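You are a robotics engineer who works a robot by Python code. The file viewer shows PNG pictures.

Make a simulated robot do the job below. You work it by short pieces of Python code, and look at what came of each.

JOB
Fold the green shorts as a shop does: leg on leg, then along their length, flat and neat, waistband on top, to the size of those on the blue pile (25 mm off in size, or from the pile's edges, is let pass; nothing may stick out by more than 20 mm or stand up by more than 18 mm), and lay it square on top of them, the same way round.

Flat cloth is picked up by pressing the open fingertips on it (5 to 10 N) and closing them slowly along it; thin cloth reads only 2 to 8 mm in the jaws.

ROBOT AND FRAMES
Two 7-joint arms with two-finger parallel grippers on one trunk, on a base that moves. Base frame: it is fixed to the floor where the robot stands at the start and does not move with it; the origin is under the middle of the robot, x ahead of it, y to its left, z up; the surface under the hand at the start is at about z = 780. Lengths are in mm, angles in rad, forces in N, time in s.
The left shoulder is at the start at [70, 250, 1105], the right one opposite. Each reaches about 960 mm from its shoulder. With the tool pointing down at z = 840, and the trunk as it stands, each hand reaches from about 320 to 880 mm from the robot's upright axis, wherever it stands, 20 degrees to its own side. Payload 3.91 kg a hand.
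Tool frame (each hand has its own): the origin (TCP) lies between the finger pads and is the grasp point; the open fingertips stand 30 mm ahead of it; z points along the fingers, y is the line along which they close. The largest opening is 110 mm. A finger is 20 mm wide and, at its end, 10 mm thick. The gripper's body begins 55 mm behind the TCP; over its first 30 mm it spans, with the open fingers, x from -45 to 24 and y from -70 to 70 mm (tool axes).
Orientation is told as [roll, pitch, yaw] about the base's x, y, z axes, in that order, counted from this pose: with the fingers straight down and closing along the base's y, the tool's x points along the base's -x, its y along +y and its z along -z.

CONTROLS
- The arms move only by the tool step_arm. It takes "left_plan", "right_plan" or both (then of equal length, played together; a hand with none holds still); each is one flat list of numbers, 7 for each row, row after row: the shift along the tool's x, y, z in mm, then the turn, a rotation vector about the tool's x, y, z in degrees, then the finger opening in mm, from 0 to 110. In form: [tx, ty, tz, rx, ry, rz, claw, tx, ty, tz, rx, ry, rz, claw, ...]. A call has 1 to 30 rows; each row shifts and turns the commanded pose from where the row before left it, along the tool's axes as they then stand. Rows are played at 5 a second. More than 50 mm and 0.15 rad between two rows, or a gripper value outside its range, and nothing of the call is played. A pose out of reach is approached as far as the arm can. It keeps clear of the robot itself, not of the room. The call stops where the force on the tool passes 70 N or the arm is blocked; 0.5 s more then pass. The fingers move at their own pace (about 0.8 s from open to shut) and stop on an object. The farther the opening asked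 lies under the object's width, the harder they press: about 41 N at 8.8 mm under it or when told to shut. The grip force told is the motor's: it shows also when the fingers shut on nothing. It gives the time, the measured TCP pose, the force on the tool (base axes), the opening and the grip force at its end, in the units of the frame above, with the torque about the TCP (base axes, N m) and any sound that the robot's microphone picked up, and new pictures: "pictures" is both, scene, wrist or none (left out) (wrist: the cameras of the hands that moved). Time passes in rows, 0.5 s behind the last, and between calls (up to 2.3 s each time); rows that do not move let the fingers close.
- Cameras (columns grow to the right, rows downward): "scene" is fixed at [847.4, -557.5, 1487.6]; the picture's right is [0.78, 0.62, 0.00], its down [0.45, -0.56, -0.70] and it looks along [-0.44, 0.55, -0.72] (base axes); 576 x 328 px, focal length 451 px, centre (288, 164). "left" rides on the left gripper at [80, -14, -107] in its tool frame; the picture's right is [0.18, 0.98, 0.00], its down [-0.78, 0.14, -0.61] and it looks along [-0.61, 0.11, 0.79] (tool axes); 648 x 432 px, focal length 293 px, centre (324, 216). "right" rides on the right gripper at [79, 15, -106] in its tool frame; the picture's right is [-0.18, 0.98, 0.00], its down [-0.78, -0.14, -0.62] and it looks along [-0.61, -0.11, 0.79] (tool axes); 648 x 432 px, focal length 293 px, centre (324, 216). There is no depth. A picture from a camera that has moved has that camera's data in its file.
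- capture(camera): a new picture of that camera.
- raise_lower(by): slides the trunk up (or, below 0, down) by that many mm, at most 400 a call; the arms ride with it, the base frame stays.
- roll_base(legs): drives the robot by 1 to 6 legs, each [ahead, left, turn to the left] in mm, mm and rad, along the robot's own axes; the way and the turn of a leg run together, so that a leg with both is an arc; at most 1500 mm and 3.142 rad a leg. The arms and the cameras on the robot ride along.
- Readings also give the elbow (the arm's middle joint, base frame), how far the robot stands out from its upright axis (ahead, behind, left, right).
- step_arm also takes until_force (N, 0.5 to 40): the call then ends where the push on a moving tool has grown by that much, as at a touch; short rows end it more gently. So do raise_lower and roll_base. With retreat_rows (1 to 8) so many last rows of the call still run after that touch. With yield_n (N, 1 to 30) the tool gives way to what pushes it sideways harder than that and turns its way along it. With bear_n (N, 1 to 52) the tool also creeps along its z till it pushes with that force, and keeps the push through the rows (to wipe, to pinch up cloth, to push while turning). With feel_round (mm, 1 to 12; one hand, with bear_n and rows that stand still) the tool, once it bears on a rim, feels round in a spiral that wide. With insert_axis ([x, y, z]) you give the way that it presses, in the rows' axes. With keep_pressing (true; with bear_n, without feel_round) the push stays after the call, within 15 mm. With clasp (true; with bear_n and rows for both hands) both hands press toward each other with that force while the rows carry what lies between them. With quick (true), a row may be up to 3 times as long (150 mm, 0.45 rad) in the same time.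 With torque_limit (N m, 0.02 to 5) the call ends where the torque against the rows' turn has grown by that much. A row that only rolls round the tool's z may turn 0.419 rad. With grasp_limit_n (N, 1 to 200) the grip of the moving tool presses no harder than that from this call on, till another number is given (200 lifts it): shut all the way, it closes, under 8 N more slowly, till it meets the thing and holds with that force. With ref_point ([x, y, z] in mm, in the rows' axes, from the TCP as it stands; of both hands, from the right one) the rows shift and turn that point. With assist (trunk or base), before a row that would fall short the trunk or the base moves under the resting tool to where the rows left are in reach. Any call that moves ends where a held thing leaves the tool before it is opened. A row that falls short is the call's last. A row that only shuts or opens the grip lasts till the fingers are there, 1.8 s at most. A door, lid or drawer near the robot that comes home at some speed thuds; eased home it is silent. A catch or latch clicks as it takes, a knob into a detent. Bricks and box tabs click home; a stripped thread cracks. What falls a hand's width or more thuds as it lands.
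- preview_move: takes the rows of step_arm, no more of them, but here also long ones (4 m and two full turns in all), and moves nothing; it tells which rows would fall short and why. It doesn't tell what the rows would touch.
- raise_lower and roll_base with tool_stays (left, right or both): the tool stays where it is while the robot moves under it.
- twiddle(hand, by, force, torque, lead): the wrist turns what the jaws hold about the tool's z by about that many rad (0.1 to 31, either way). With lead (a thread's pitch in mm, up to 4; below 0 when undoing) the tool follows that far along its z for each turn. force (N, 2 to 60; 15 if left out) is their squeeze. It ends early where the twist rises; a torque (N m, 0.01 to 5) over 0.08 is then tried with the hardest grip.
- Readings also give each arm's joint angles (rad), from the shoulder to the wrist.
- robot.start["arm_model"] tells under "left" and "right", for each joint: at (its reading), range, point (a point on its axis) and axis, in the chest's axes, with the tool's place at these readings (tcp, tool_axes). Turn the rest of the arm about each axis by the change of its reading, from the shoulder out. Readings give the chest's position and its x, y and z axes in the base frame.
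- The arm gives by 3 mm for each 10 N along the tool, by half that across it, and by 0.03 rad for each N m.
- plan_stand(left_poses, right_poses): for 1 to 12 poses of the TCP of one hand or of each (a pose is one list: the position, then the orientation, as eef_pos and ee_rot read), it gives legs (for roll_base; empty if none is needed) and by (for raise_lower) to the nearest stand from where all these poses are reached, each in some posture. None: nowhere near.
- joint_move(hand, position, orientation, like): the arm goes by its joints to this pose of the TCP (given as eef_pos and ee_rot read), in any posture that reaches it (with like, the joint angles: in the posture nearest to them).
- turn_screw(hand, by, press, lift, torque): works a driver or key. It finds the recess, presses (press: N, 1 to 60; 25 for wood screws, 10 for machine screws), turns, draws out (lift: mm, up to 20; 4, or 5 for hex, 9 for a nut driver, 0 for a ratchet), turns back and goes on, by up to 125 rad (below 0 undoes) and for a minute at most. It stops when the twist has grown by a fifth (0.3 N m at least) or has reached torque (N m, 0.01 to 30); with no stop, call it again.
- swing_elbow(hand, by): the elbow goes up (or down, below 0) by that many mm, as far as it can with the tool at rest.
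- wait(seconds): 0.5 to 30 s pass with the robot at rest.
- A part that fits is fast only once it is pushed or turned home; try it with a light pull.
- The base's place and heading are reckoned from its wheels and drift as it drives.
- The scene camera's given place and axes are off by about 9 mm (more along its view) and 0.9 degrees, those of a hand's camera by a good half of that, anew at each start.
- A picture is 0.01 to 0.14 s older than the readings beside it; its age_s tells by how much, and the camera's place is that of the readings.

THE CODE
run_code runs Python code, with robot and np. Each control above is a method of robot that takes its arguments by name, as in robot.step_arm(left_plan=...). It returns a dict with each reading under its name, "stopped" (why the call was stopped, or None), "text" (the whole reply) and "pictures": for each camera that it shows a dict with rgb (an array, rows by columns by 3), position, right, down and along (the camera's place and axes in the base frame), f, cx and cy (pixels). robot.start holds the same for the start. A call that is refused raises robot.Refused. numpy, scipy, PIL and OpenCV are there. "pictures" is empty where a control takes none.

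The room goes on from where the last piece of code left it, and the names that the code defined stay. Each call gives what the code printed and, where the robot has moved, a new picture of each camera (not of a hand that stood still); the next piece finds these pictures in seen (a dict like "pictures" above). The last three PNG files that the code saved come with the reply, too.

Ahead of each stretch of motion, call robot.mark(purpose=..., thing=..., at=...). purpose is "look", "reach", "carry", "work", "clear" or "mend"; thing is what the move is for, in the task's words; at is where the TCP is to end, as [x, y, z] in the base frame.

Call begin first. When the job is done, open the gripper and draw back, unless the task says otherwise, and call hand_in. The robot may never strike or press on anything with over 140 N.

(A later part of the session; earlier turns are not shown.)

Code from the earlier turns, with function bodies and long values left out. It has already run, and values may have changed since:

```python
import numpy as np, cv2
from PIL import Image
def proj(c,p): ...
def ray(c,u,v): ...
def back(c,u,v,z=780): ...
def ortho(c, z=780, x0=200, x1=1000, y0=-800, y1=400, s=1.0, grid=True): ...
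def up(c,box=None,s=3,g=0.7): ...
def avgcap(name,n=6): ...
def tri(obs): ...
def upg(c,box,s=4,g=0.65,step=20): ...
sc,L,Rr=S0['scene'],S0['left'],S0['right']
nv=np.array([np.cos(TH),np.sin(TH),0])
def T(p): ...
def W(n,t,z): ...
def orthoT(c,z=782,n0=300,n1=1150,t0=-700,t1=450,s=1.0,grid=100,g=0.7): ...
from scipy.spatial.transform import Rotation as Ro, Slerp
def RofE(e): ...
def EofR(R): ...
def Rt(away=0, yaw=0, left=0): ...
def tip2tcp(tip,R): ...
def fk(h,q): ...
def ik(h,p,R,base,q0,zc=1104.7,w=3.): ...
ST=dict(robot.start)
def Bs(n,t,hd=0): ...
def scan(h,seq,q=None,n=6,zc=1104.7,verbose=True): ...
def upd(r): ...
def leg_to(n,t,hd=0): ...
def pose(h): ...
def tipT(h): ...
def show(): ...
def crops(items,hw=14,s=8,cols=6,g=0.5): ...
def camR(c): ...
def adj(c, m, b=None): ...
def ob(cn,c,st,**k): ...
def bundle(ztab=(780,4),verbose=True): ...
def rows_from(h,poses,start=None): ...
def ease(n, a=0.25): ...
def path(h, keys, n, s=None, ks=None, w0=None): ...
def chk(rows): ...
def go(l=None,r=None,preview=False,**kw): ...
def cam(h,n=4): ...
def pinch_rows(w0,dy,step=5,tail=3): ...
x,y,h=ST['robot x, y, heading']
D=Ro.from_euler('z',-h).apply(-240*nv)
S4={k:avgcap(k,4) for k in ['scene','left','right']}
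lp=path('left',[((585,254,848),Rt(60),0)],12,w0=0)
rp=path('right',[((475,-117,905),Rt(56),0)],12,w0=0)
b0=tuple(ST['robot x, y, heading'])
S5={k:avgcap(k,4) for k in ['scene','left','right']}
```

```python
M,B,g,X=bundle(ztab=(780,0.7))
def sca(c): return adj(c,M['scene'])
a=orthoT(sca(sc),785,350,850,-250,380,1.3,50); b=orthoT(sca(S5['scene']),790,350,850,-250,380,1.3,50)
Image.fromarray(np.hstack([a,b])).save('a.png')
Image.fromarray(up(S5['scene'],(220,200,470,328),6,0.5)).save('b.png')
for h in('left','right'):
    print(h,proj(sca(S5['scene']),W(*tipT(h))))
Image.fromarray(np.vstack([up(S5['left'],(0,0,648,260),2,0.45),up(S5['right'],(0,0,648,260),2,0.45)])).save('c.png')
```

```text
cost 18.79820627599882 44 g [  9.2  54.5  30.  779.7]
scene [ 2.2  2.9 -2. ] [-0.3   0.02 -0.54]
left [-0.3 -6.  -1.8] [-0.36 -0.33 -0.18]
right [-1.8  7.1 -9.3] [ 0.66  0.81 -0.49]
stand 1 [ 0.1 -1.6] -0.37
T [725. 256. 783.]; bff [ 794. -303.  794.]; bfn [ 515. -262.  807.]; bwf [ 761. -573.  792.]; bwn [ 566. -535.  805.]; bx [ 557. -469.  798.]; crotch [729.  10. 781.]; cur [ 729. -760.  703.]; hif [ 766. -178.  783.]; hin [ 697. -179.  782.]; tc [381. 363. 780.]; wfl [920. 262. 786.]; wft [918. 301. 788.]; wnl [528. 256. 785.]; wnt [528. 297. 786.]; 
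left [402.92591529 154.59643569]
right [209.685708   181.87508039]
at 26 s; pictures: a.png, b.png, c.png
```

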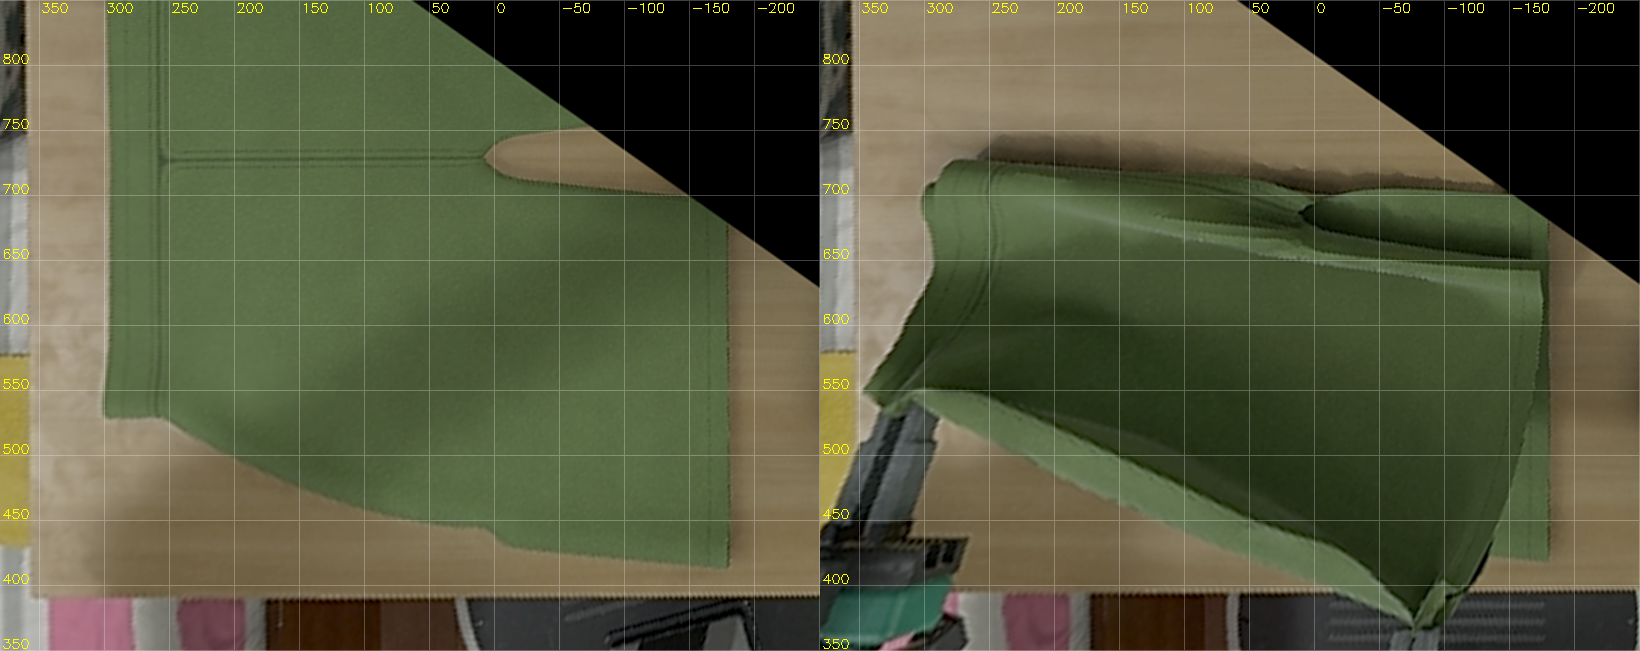

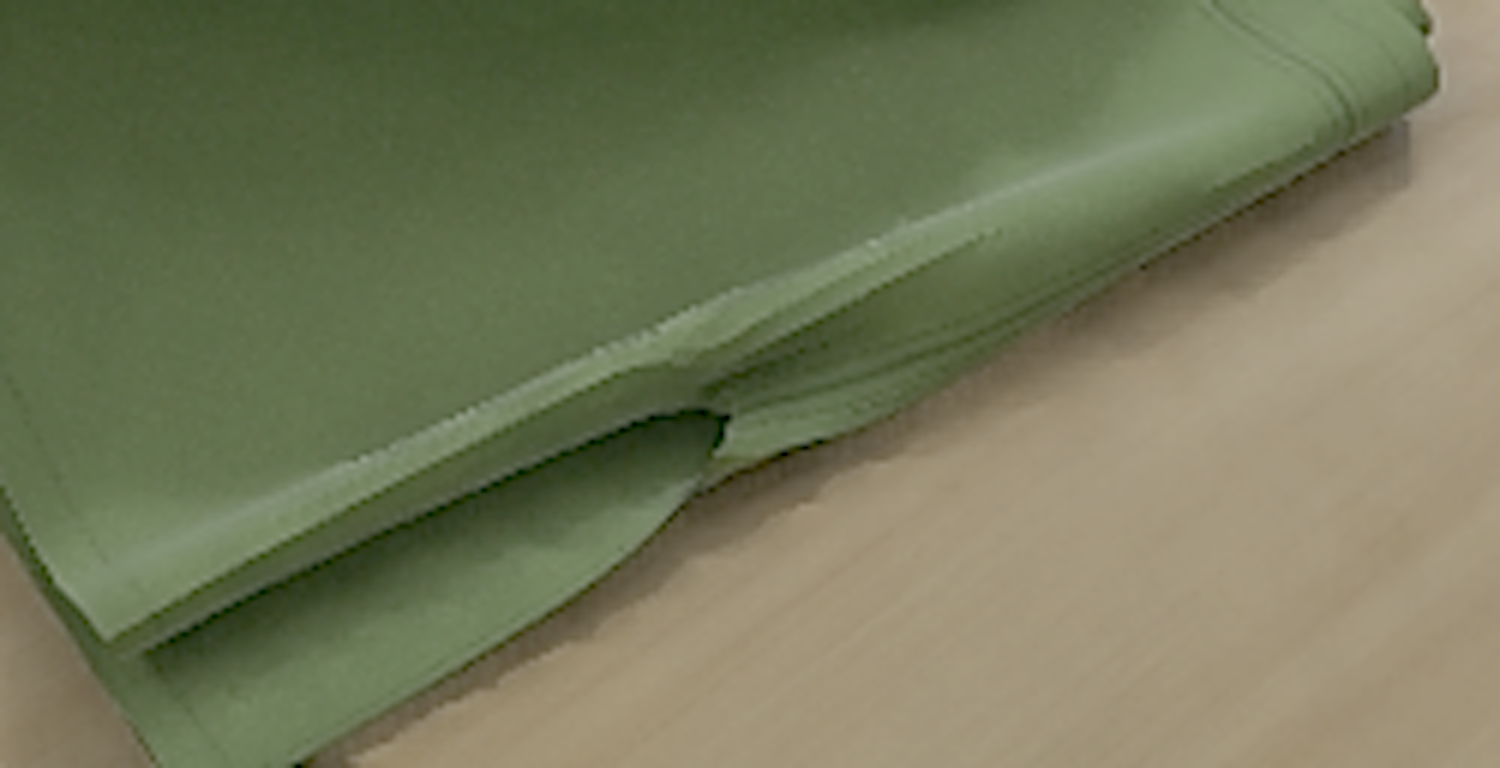

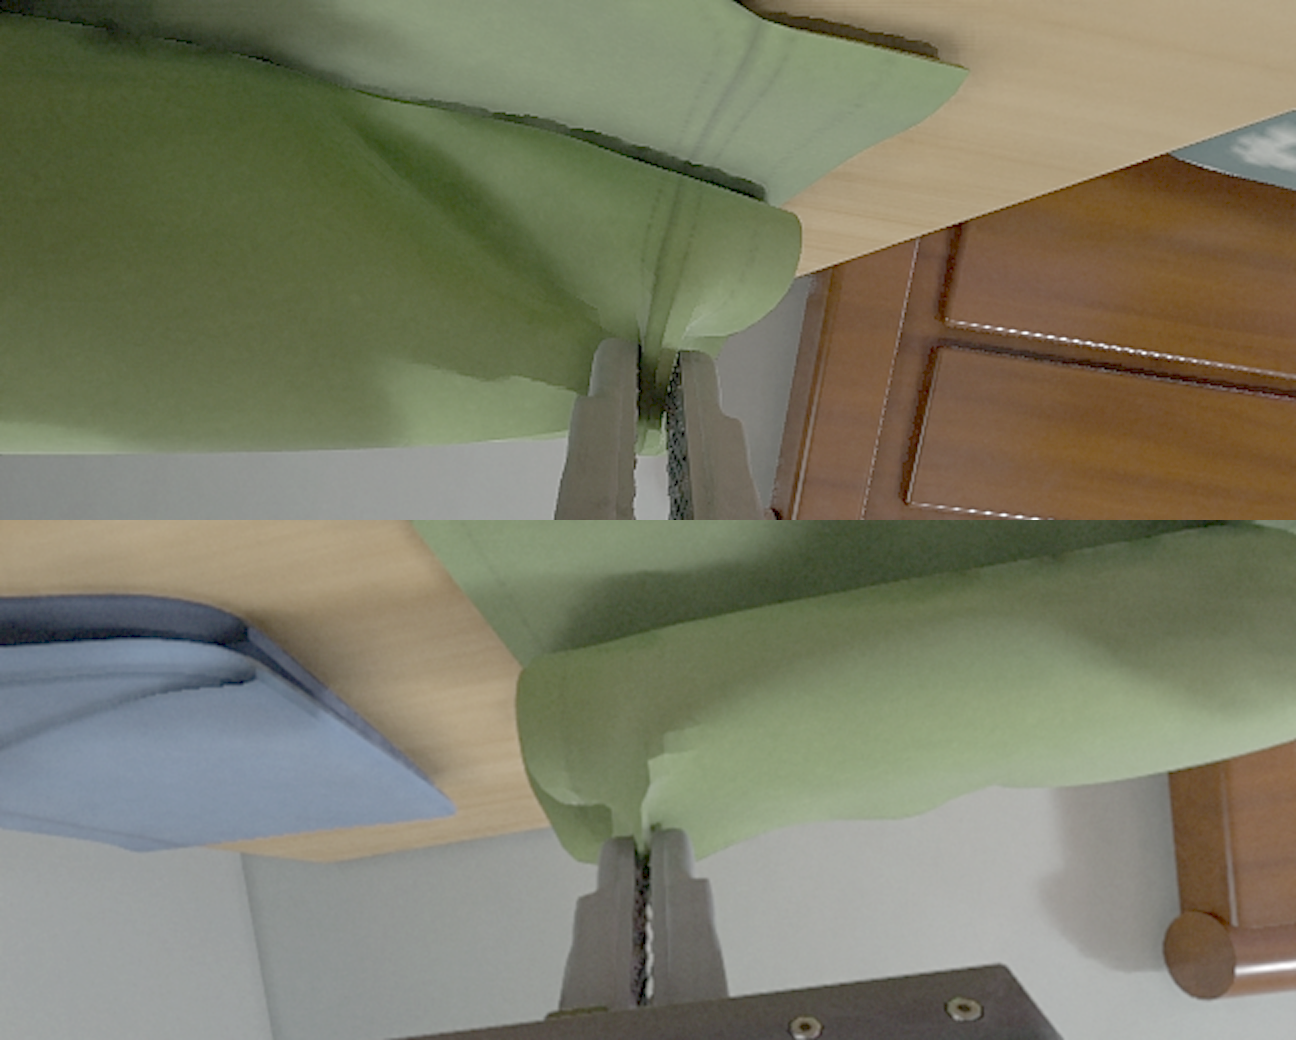

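```python
robot.mark(purpose='mend',thing='top leg of the green shorts, dragged past the centre seam',at=[float(v) for v in tip2tcp((735,-117,1032),Rt(56))])
lp=path('left',[((640,254,890),Rt(58),0),((732,254,908),Rt(55),0)],12,w0=0,ks=[0,.5,1]); rp=path('right',[((590,-117,1000),Rt(56),0),((738,-117,1032),Rt(56),0)],12,w0=0,ks=[0,.5,1])
print([round(float(np.linalg.norm((a[0]+30*a[1][:,2])-(b[0]+30*b[1][:,2])))) for a,b in zip(lp,rp)])
r=go(lp,rp)
S6={k:avgcap(k,4) for k in ['scene','left','right']}
Image.fromarray(up(S6['scene'],(150,80,576,328),3.4,0.55)).save('a.png')
```

```text
[391, 390, 390, 390, 390, 390, 390, 390, 391, 391, 391, 391]
{'left_plan': (12, np.float64(20.4), np.float64(0.011)), 'right_plan': (12, np.float64(31.2), np.float64(0.001))}
t 29.4 stopped None base [-70.  62.] 1.0 chest z 1103.7
left tip [732.5 254.7 907.9] rot [ -0.1 -55.4   0. ] F [ 0.2  0.1 -0.1] w 10.0 g 40.7 elbow [ 318.  547. 1048.] q [ 1.4   0.65 -1.5   1.63  0.55 -1.06  1.22]
right tip [ 737.3 -116.1 1031.8] rot [  0.1 -56.2   0.3] F [-1.   1.7  0.3] w 2.8 g 18.3 elbow [ 333. -415. 1107.] q [ 1.57  0.67 -1.43  1.65 -2.41  1.18 -2.03]
["left joints allow a turn about the tool's z of: [4.887, -3.142]", "right joints allow a turn about the tool's z of: [5.585, -1.571]"]
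at 30 s; pictures: scene, right, left, a.png
```

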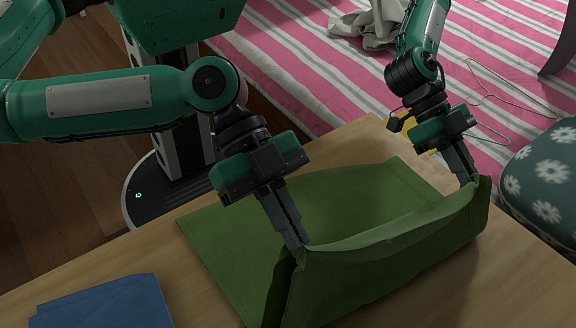

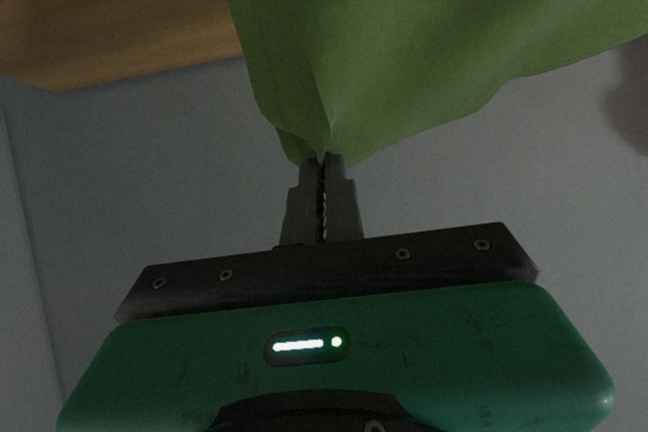

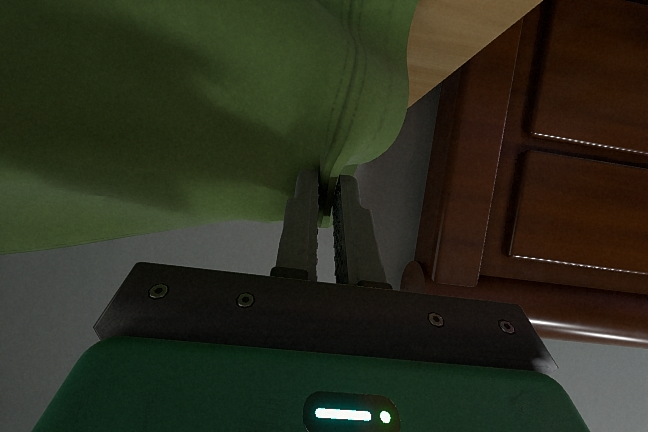

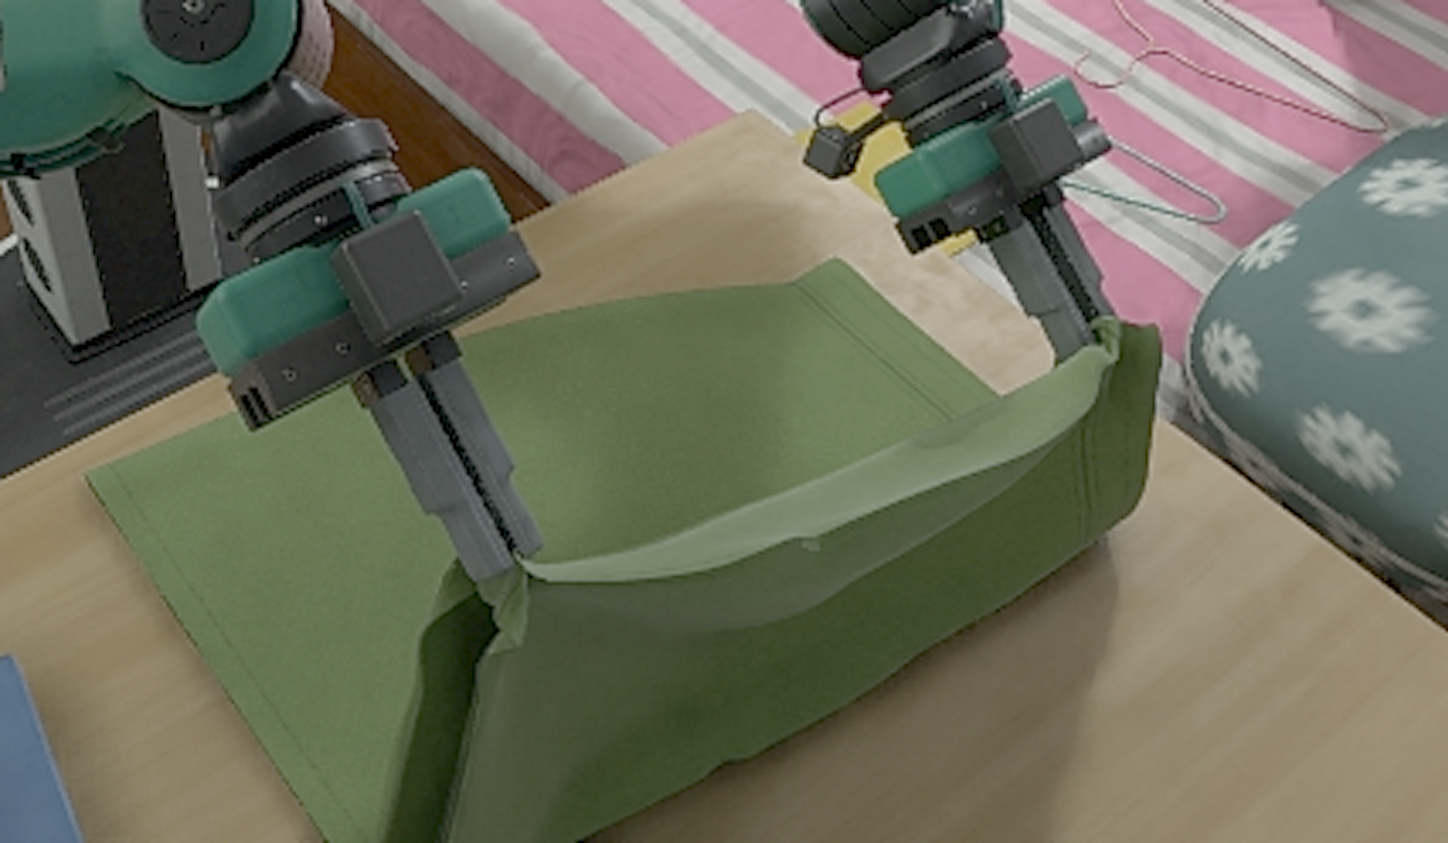

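```python
robot.mark(purpose='work',thing='fold the far leg of the green shorts onto the near leg',at=[float(v) for v in tip2tcp((445,-117,822),Rt(48))])
ks=[0,.17,.36,1]
lp=path('left',[((705,254,921),Rt(56),0),((675,254,908),Rt(57),0),((600,254,850),Rt(60),0)],14,w0=0,ks=ks)
rp=path('right',[((697,-117,1048),Rt(57),0),((652,-117,1030),Rt(58),0),((528,-117,904),Rt(56),0)],14,w0=0,ks=ks)
print([round(float(np.linalg.norm((a[0]+30*a[1][:,2])-(b[0]+30*b[1][:,2])))) for a,b in zip(lp,rp)])
r=go(lp,rp)
S7={k:avgcap(k,4) for k in ['scene','left','right']}
Image.fromarray(up(S7['scene'],(150,80,576,328),3.4,0.55)).save('a.png')
a=orthoT(sca(sc),785,350,850,-250,380,1.3,50); b=orthoT(sca(S7['scene']),790,350,850,-250,380,1.3,50)
Image.fromarray(np.hstack([a,b])).save('b.png')
```

```text
[391, 392, 392, 392, 392, 391, 390, 388, 387, 385, 384, 383, 382, 382]
{'left_plan': (14, np.float64(16.0), np.float64(0.008)), 'right_plan': (14, np.float64(25.3), np.float64(0.008))}
t 33.7 stopped None base [-70.  62.] 1.0 chest z 1104.1
left tip [599.7 254.3 850.7] rot [  0.1 -59.3  -0.2] F [ 0.5 -0.5  0.1] w 10.0 g 40.4 elbow [ 265.  594. 1006.] q [ 1.22  0.81 -1.55  2.04  0.21 -1.23  1.48]
right tip [ 527.9 -115.2  904.4] rot [ -0.3 -56.2  -0.2] F [-0.9  1.7  0.9] w 2.8 g 18.4 elbow [ 272. -477. 1046.] q [ 1.35  0.88 -1.57  2.3  -2.77  1.45 -1.61]
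["left joints allow a turn about the tool's z of: [5.236, -2.967]", "right joints allow a turn about the tool's z of: [4.887, -2.094]"]
at 34 s; pictures: scene, right, left, a.png, b.png
```

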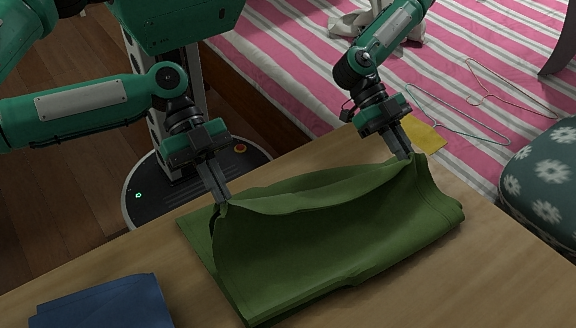

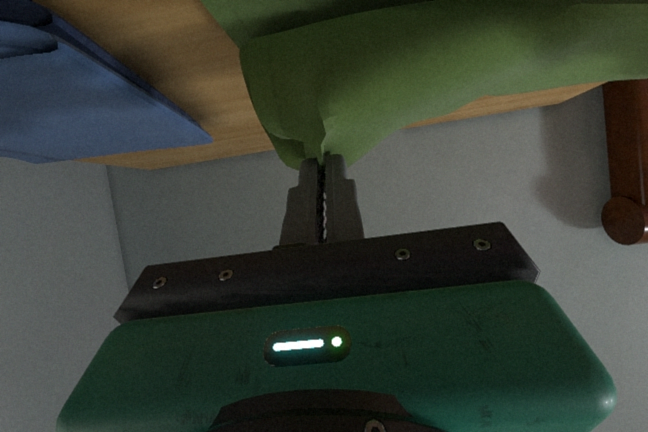

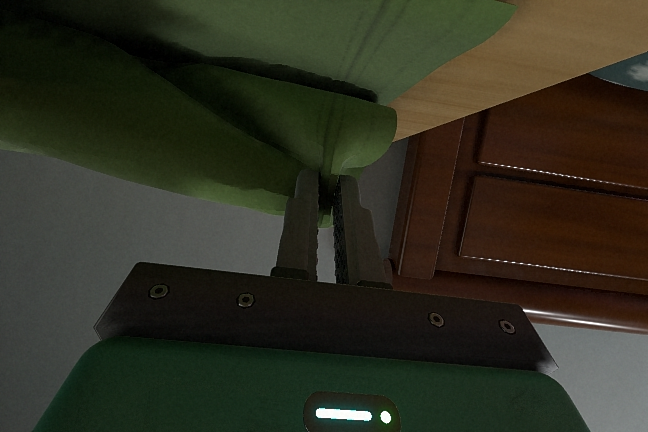

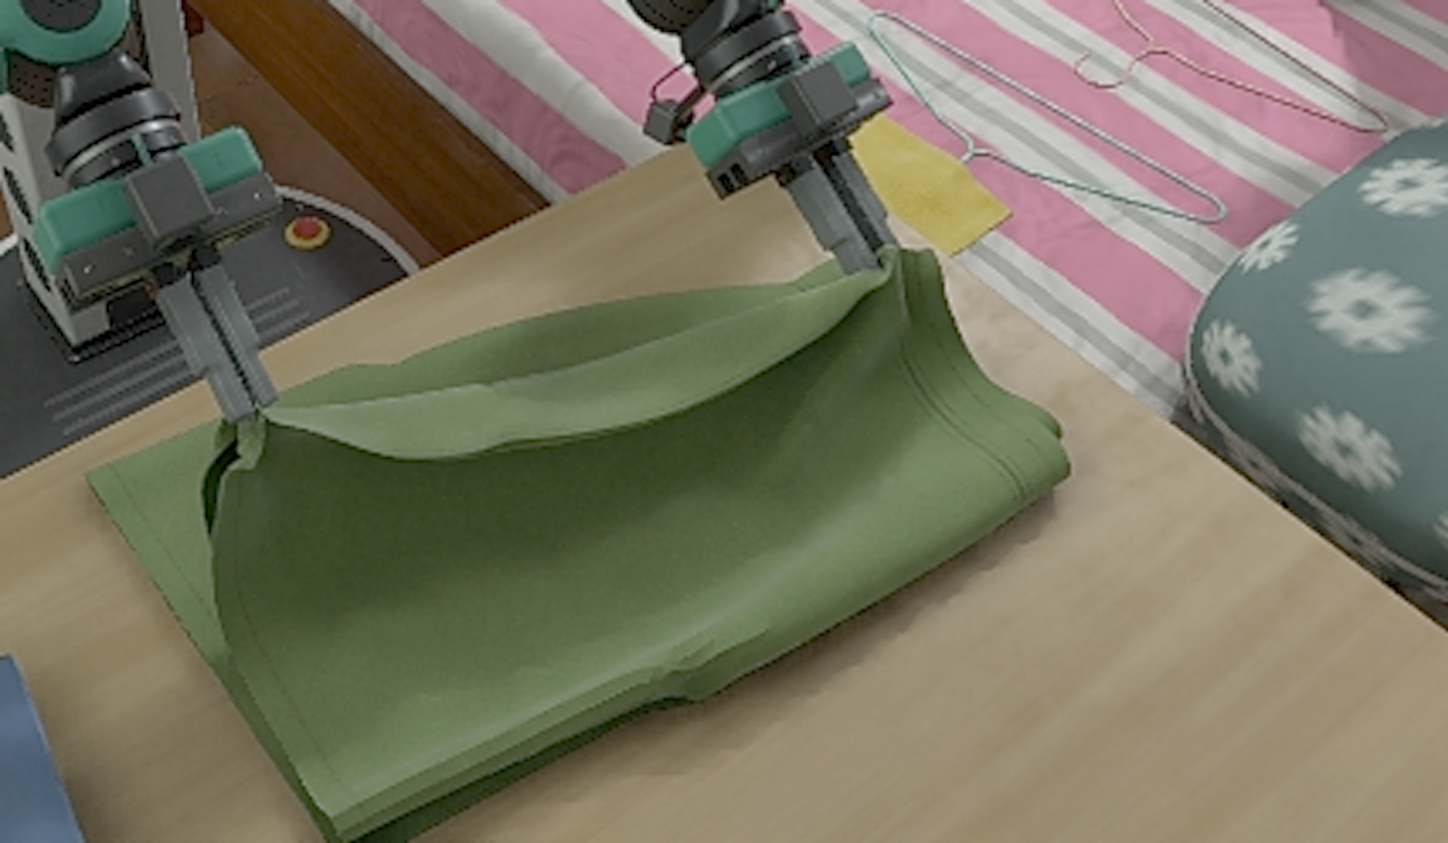

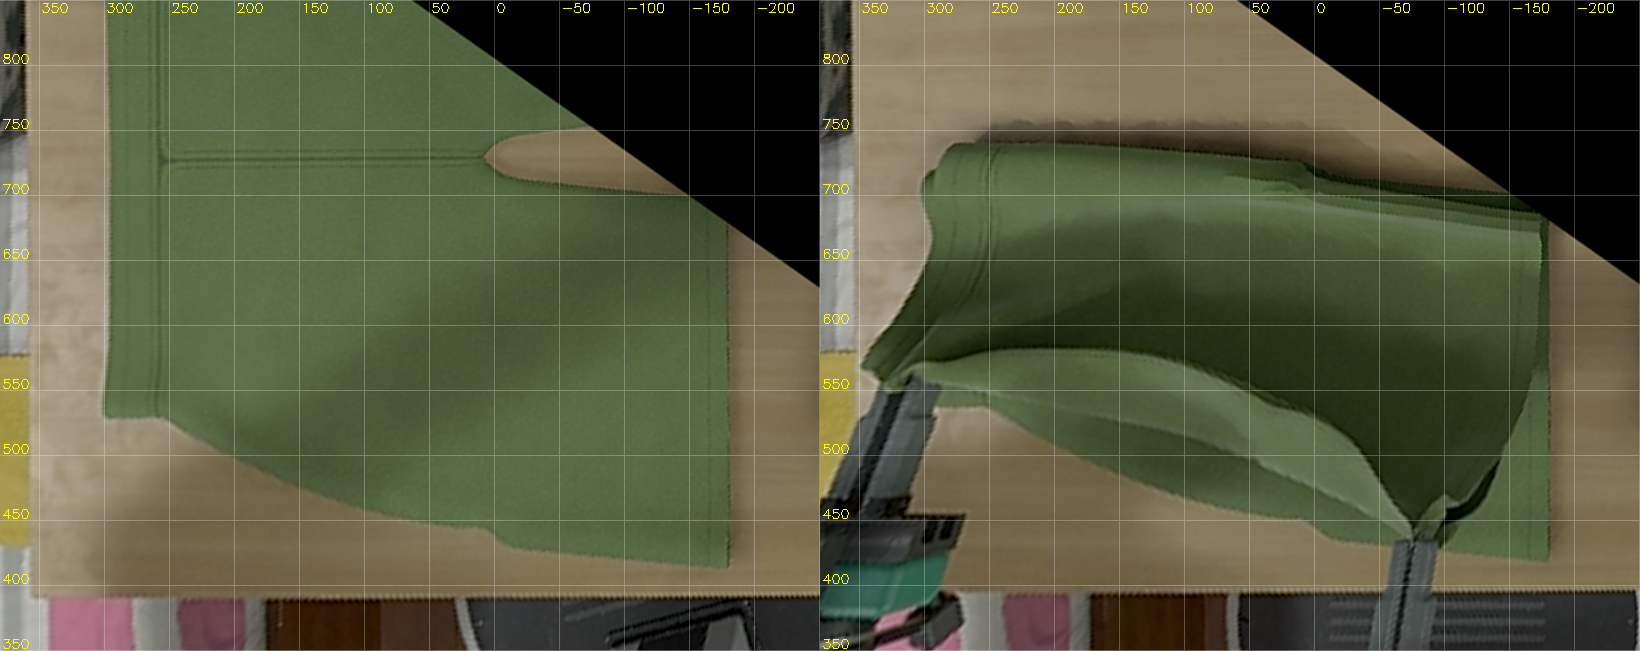

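```python
print(T(back(adj(S5['left'],M['left']),483,35,790)))
lp=path('left',[((561,258,820),Rt(57),0)],8,w0=0)
rp=path('right',[((446,-123,820),Rt(47),0)],8,w0=0)
scan('right',[((528,-117,904),Rt(56),b0),((446,-123,820),Rt(47),b0)],q=np.array(ST['right_joint angles']))
r=go(lp,rp)
S8={k:avgcap(k,4) for k in ['scene','left','right']}
Image.fromarray(up(S8['scene'],(150,80,576,328),3.4,0.55)).save('a.png')
a=orthoT(sca(sc),785,350,850,-250,380,1.3,50); b=orthoT(sca(S8['scene']),790,350,850,-250,380,1.3,50)
Image.fromarray(np.hstack([a,b])).save('b.png')
```

```text
[523.81788458 292.51542995 790.        ]
right (528, -117, 904) [ 1.35  0.89 -1.58  2.29 -2.77  1.43 -1.62] 0.0 [ 274. -480. 1047.] [ 346. -117. 1027.]
right (446, -123, 820) [ 1.21  0.92 -1.67  2.4  -2.83  1.48 -1.53] 0.0 [ 253. -490. 1013.] [ 285. -123.  970.]
{'left_plan': (8, np.float64(7.3), np.float64(0.006)), 'right_plan': (8, np.float64(17.1), np.float64(0.024))}
t 36.0 stopped None base [-70.  62.] 1.0 chest z 1104.1
left tip [560.9 257.5 819.7] rot [ -0.1 -57.5   0.1] F [-0.1 -1.5 -0.1] w 10.0 g 40.4 elbow [251. 604. 994.] q [ 1.17  0.84 -1.58  2.11  0.16 -1.26  1.53]
right tip [ 446.1 -122.7  820.2] rot [  0.2 -47.    0.3] F [0.6 3.2 0.9] w 2.8 g 19.3 elbow [ 247. -491. 1013.] q [ 1.21  0.93 -1.66  2.41 -2.83  1.47 -1.54]
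["left joints allow a turn about the tool's z of: [5.236, -2.967]", "right joints allow a turn about the tool's z of: [4.712, -2.094]"]
at 36 s; pictures: scene, right, left, a.png, b.png
```

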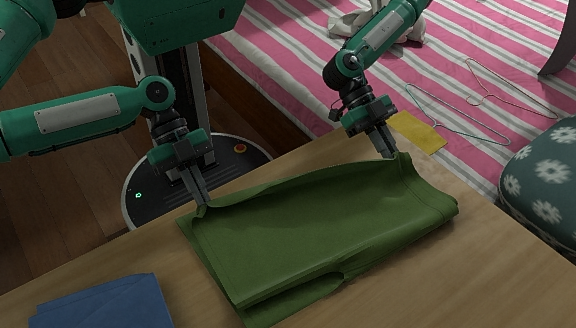

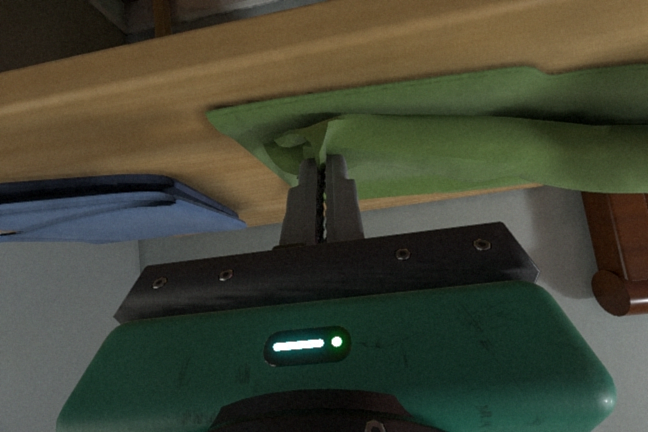

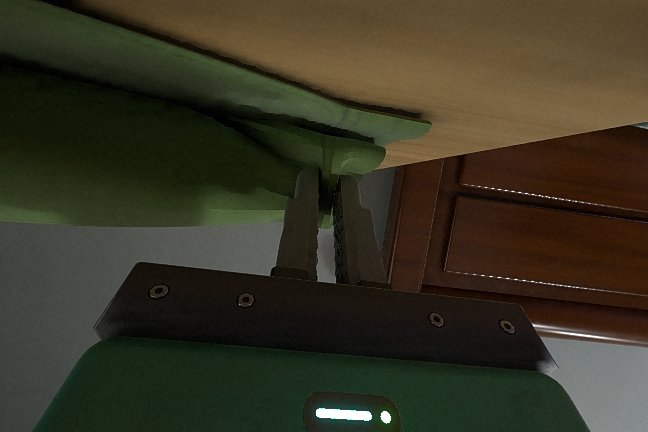

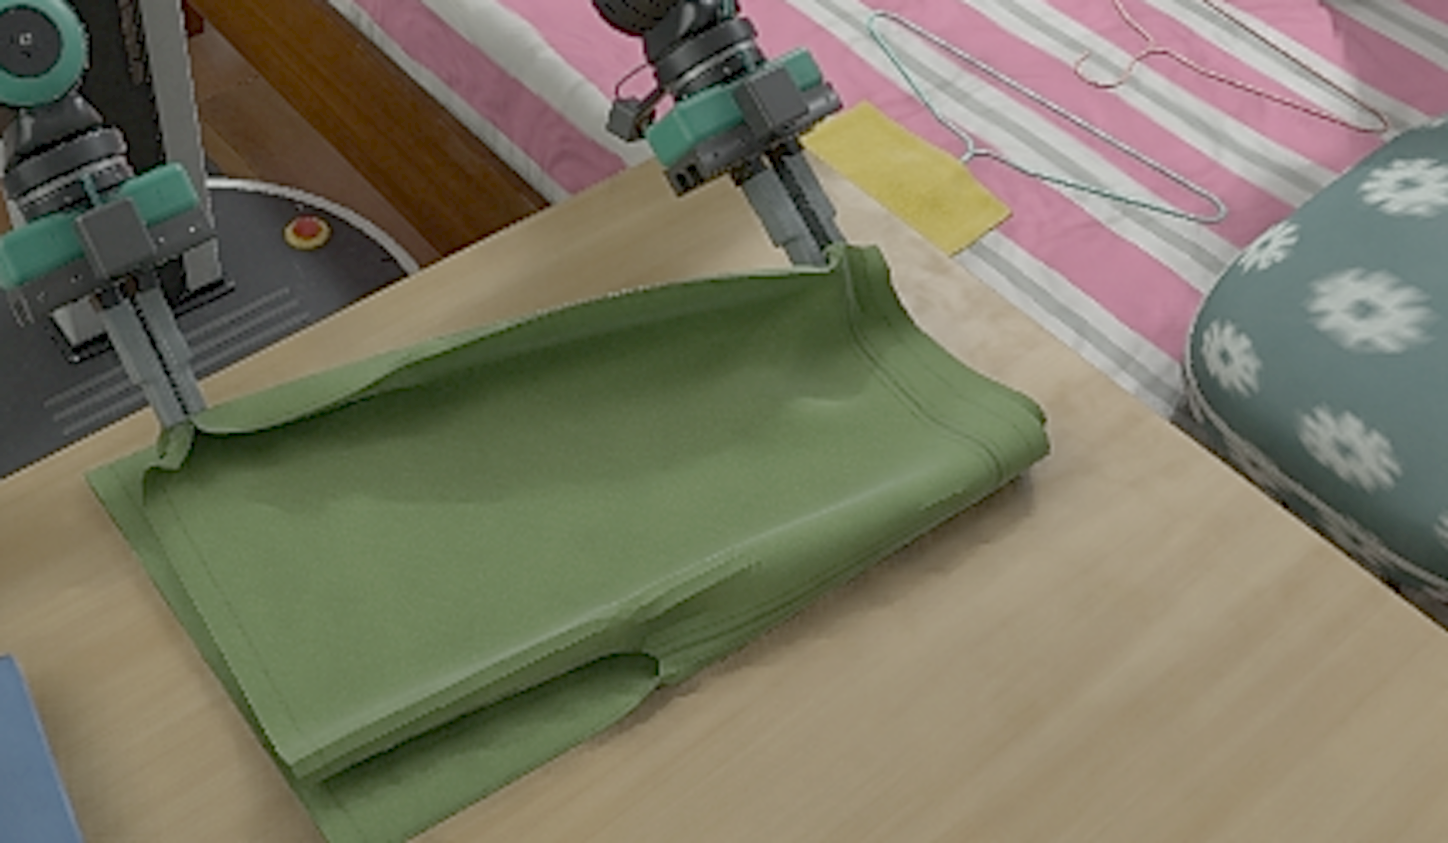

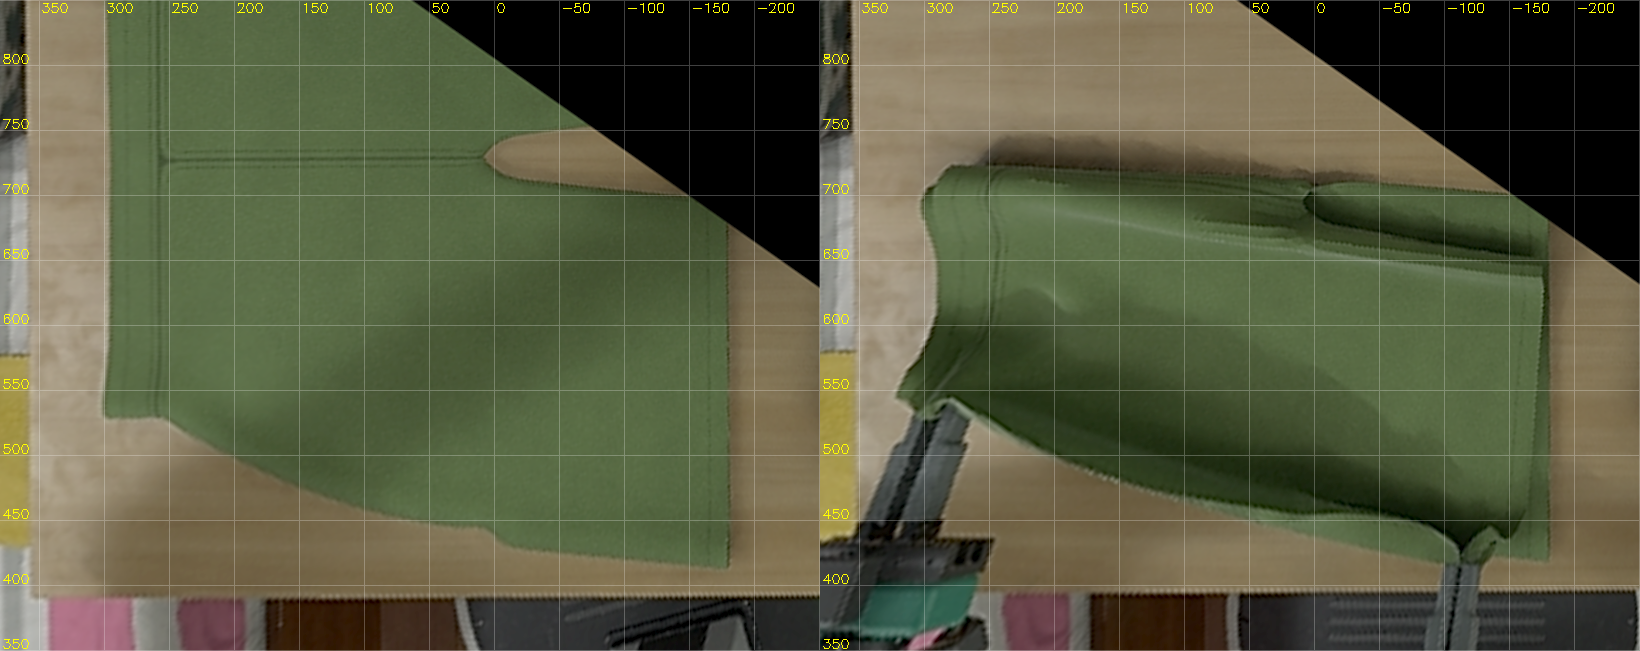

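```python
for zc in(1000,965):
  for a in(60,65,70):
    q,w,el,wr=scan('right',[((738,-120,1032),Rt(56),b0),((660,-120,1030),Rt(a),b0),((535,-124,904),Rt(a),b0),((484,-125,828),Rt(a),b0)],q=np.array([1.57,0.67,-1.43,1.65,-2.41,1.18,-2.03]),zc=zc,verbose=False)
    print(zc,a,q.round(2),round(w,1),el.round(0))
  q,w,el,wr=scan('left',[((732,257,908),Rt(56),b0),((563,263,820),Rt(57),b0)],q=np.array([1.4,0.65,-1.5,1.63,0.55,-1.06,1.22]),zc=zc,verbose=False); print('L',q.round(2),round(w,1),el.round(0))
Image.fromarray(up(S8['right'],(180,50,520,220),4,0.5)).save('a.png')
Image.fromarray(up(S8['scene'],(200,250,370,328),8,0.55)).save('b.png')
```

```text
1000 60 [ 1.36  0.94 -1.58  2.45 -2.83  1.53 -1.58] 0.0 [ 260. -494.  949.]
1000 65 [ 2.18  0.55 -2.57  2.46 -2.86  1.36 -0.79] 1.7 [ 303. -382. 1187.]
1000 70 [ 2.16  0.48 -2.57  2.46 -2.86  1.47 -0.73] 17.3 [ 317. -356. 1189.]
L [ 1.36  0.88 -1.52  2.19  0.43 -1.33  1.42] 0.0 [257. 613. 946.]
965 60 [ 1.43  0.94 -1.53  2.46 -2.72  1.55 -1.6 ] 0.0 [ 262. -494.  933.]
965 65 [ 1.42  0.94 -1.59  2.48 -2.86  1.56 -1.56] 0.0 [ 261. -495.  929.]
965 70 [ 2.25  0.54 -2.57  2.49 -2.86  1.41 -0.77] 4.6 [ 291. -378. 1174.]
L [ 1.42  0.88 -1.48  2.2   0.51 -1.36  1.39] 0.0 [259. 614. 929.]
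at 36 s; pictures: a.png, b.png
```

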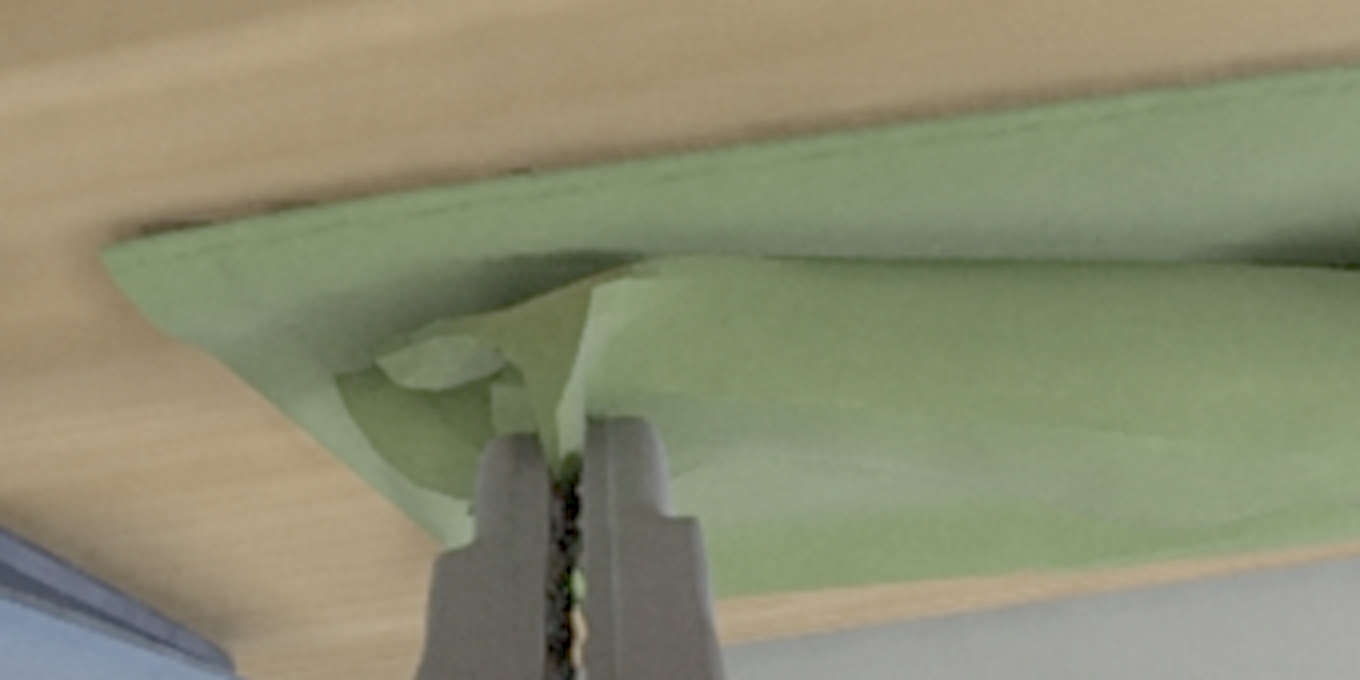

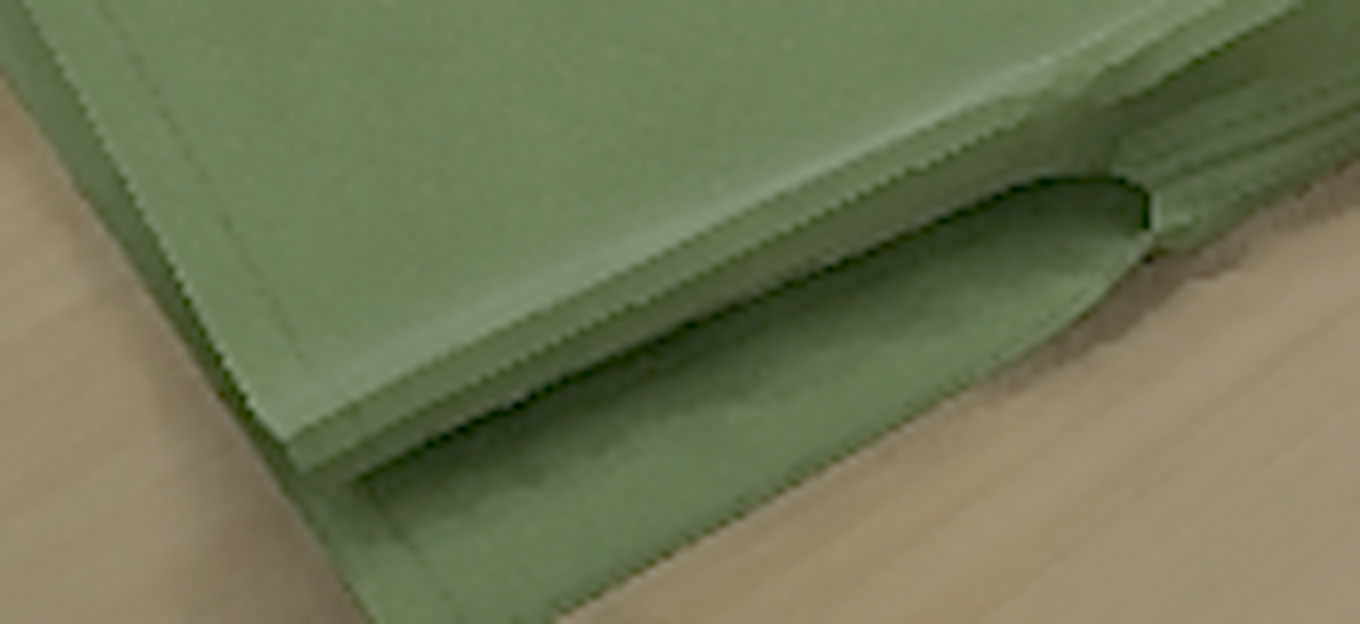

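```python
robot.mark(purpose='mend',thing='top leg of the green shorts, dragged past the centre seam',at=[float(v) for v in tip2tcp((730,-120,1036),Rt(80))])
r=upd(robot.raise_lower(by=-160,tool_stays='both')); show()
ks=[0,.5,1]
lp=path('left',[((630,260,885),Rt(68),0),((722,256,915),Rt(75),0)],13,w0=0,ks=ks); rp=path('right',[((565,-121,965),Rt(68),0),((730,-118,1040),Rt(80),0)],13,w0=0,ks=ks)
print([round(float(np.linalg.norm((a[0]+30*a[1][:,2])-(b[0]+30*b[1][:,2])))) for a,b in zip(lp,rp)])
b0=tuple(ST['robot x, y, heading']); zc=ST['chest position'][2]
q,_,_,_=scan('right',[(tipT('right'),pose('right')[1],b0),((565,-121,965),Rt(68),b0),((730,-118,1040),Rt(80),b0),((660,-120,1030),Rt(80),b0),((535,-124,904),Rt(73),b0),((484,-125,830),Rt(66),b0)],q=np.array(ST['right_joint angles']),zc=zc)
go(lp,rp,preview=True)
```

```text
t 39.1 stopped None base [-70.  62.] 1.0 chest z 941.1
left tip [561.  257.5 820.3] rot [  0.3 -57.6  -0.4] F [-0.5 -1.6  0.1] w 10.0 g 40.5 elbow [265. 611. 911.] q [ 1.45  0.87 -1.44  2.22  0.55 -1.41  1.37]
right tip [ 445.8 -123.   821.3] rot [  0.3 -46.9   0.2] F [0.4 3.1 0.6] w 2.8 g 18.9 elbow [ 261. -493.  937.] q [ 1.54  0.94 -1.41  2.49 -2.3   1.62 -1.64]
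[397, 397, 396, 395, 395, 395, 395, 395, 394, 394, 394, 394, 394]
right [ 445.84875358 -123.00759379  821.28979237] [ 1.53  0.93 -1.42  2.49 -2.3   1.63 -1.64] 0.0 [ 266. -493.  936.] [ 285. -125.  972.]
right (565, -121, 965) [ 1.67  0.87 -1.36  2.23 -2.5   1.49 -1.8 ] 0.0 [ 283. -476.  975.] [ 361. -121. 1047.]
right (730, -118, 1040) [ 1.69  0.7  -1.38  1.73 -2.69  1.15 -1.93] 0.0 [ 327. -424.  984.] [ 513. -118. 1078.]
right (660, -120, 1030) [ 1.68  0.79 -1.37  1.97 -2.69  1.29 -1.87] 0.0 [ 305. -452.  980.] [ 443. -120. 1068.]
right (535, -124, 904) [ 1.53  0.92 -1.44  2.38 -2.78  1.51 -1.68] 0.0 [ 270. -489.  936.] [ 325. -124.  968.]
right (484, -125, 830) [ 1.43  0.94 -1.51  2.49 -2.81  1.58 -1.6 ] 0.0 [ 262. -495.  909.] [ 283. -125.  919.]
{'left_plan': (13, np.float64(18.1), np.float64(0.034)), 'right_plan': (13, np.float64(33.8), np.float64(0.069))}
every row is in reach
at 39 s; pictures: scene
```

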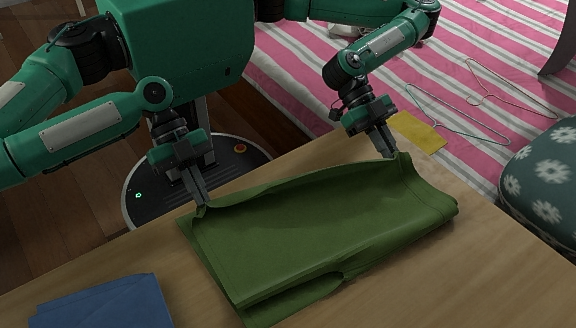

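```python
r=go(lp,rp)
S9={k:avgcap(k,4) for k in ['scene','left','right']}
Image.fromarray(up(S9['scene'],(150,80,576,328),3.4,0.55)).save('a.png')
```

```text
{'left_plan': (13, np.float64(18.1), np.float64(0.034)), 'right_plan': (13, np.float64(33.8), np.float64(0.069))}
t 42.2 stopped None base [-70.  62.] 1.0 chest z 942.7
left tip [723.  256.5 913.8] rot [  0.1 -74.9   0.2] F [ 0.1  0.  -0.2] w 10.0 g 40.4 elbow [308. 565. 924.] q [ 1.5   0.71 -1.4   1.79  0.34 -1.12  1.28]
right tip [ 730.3 -119.1 1038.5] rot [  0.7 -79.8  -1. ] F [-1.3  1.7  0.7] w 2.8 g 19.3 elbow [ 325. -423.  980.] q [ 1.67  0.7  -1.35  1.74 -2.7   1.16 -1.95]
["left joints allow a turn about the tool's z of: [5.236, -3.142]", "right joints allow a turn about the tool's z of: [5.236, -1.92]"]
at 43 s; pictures: scene, right, left, a.png
```

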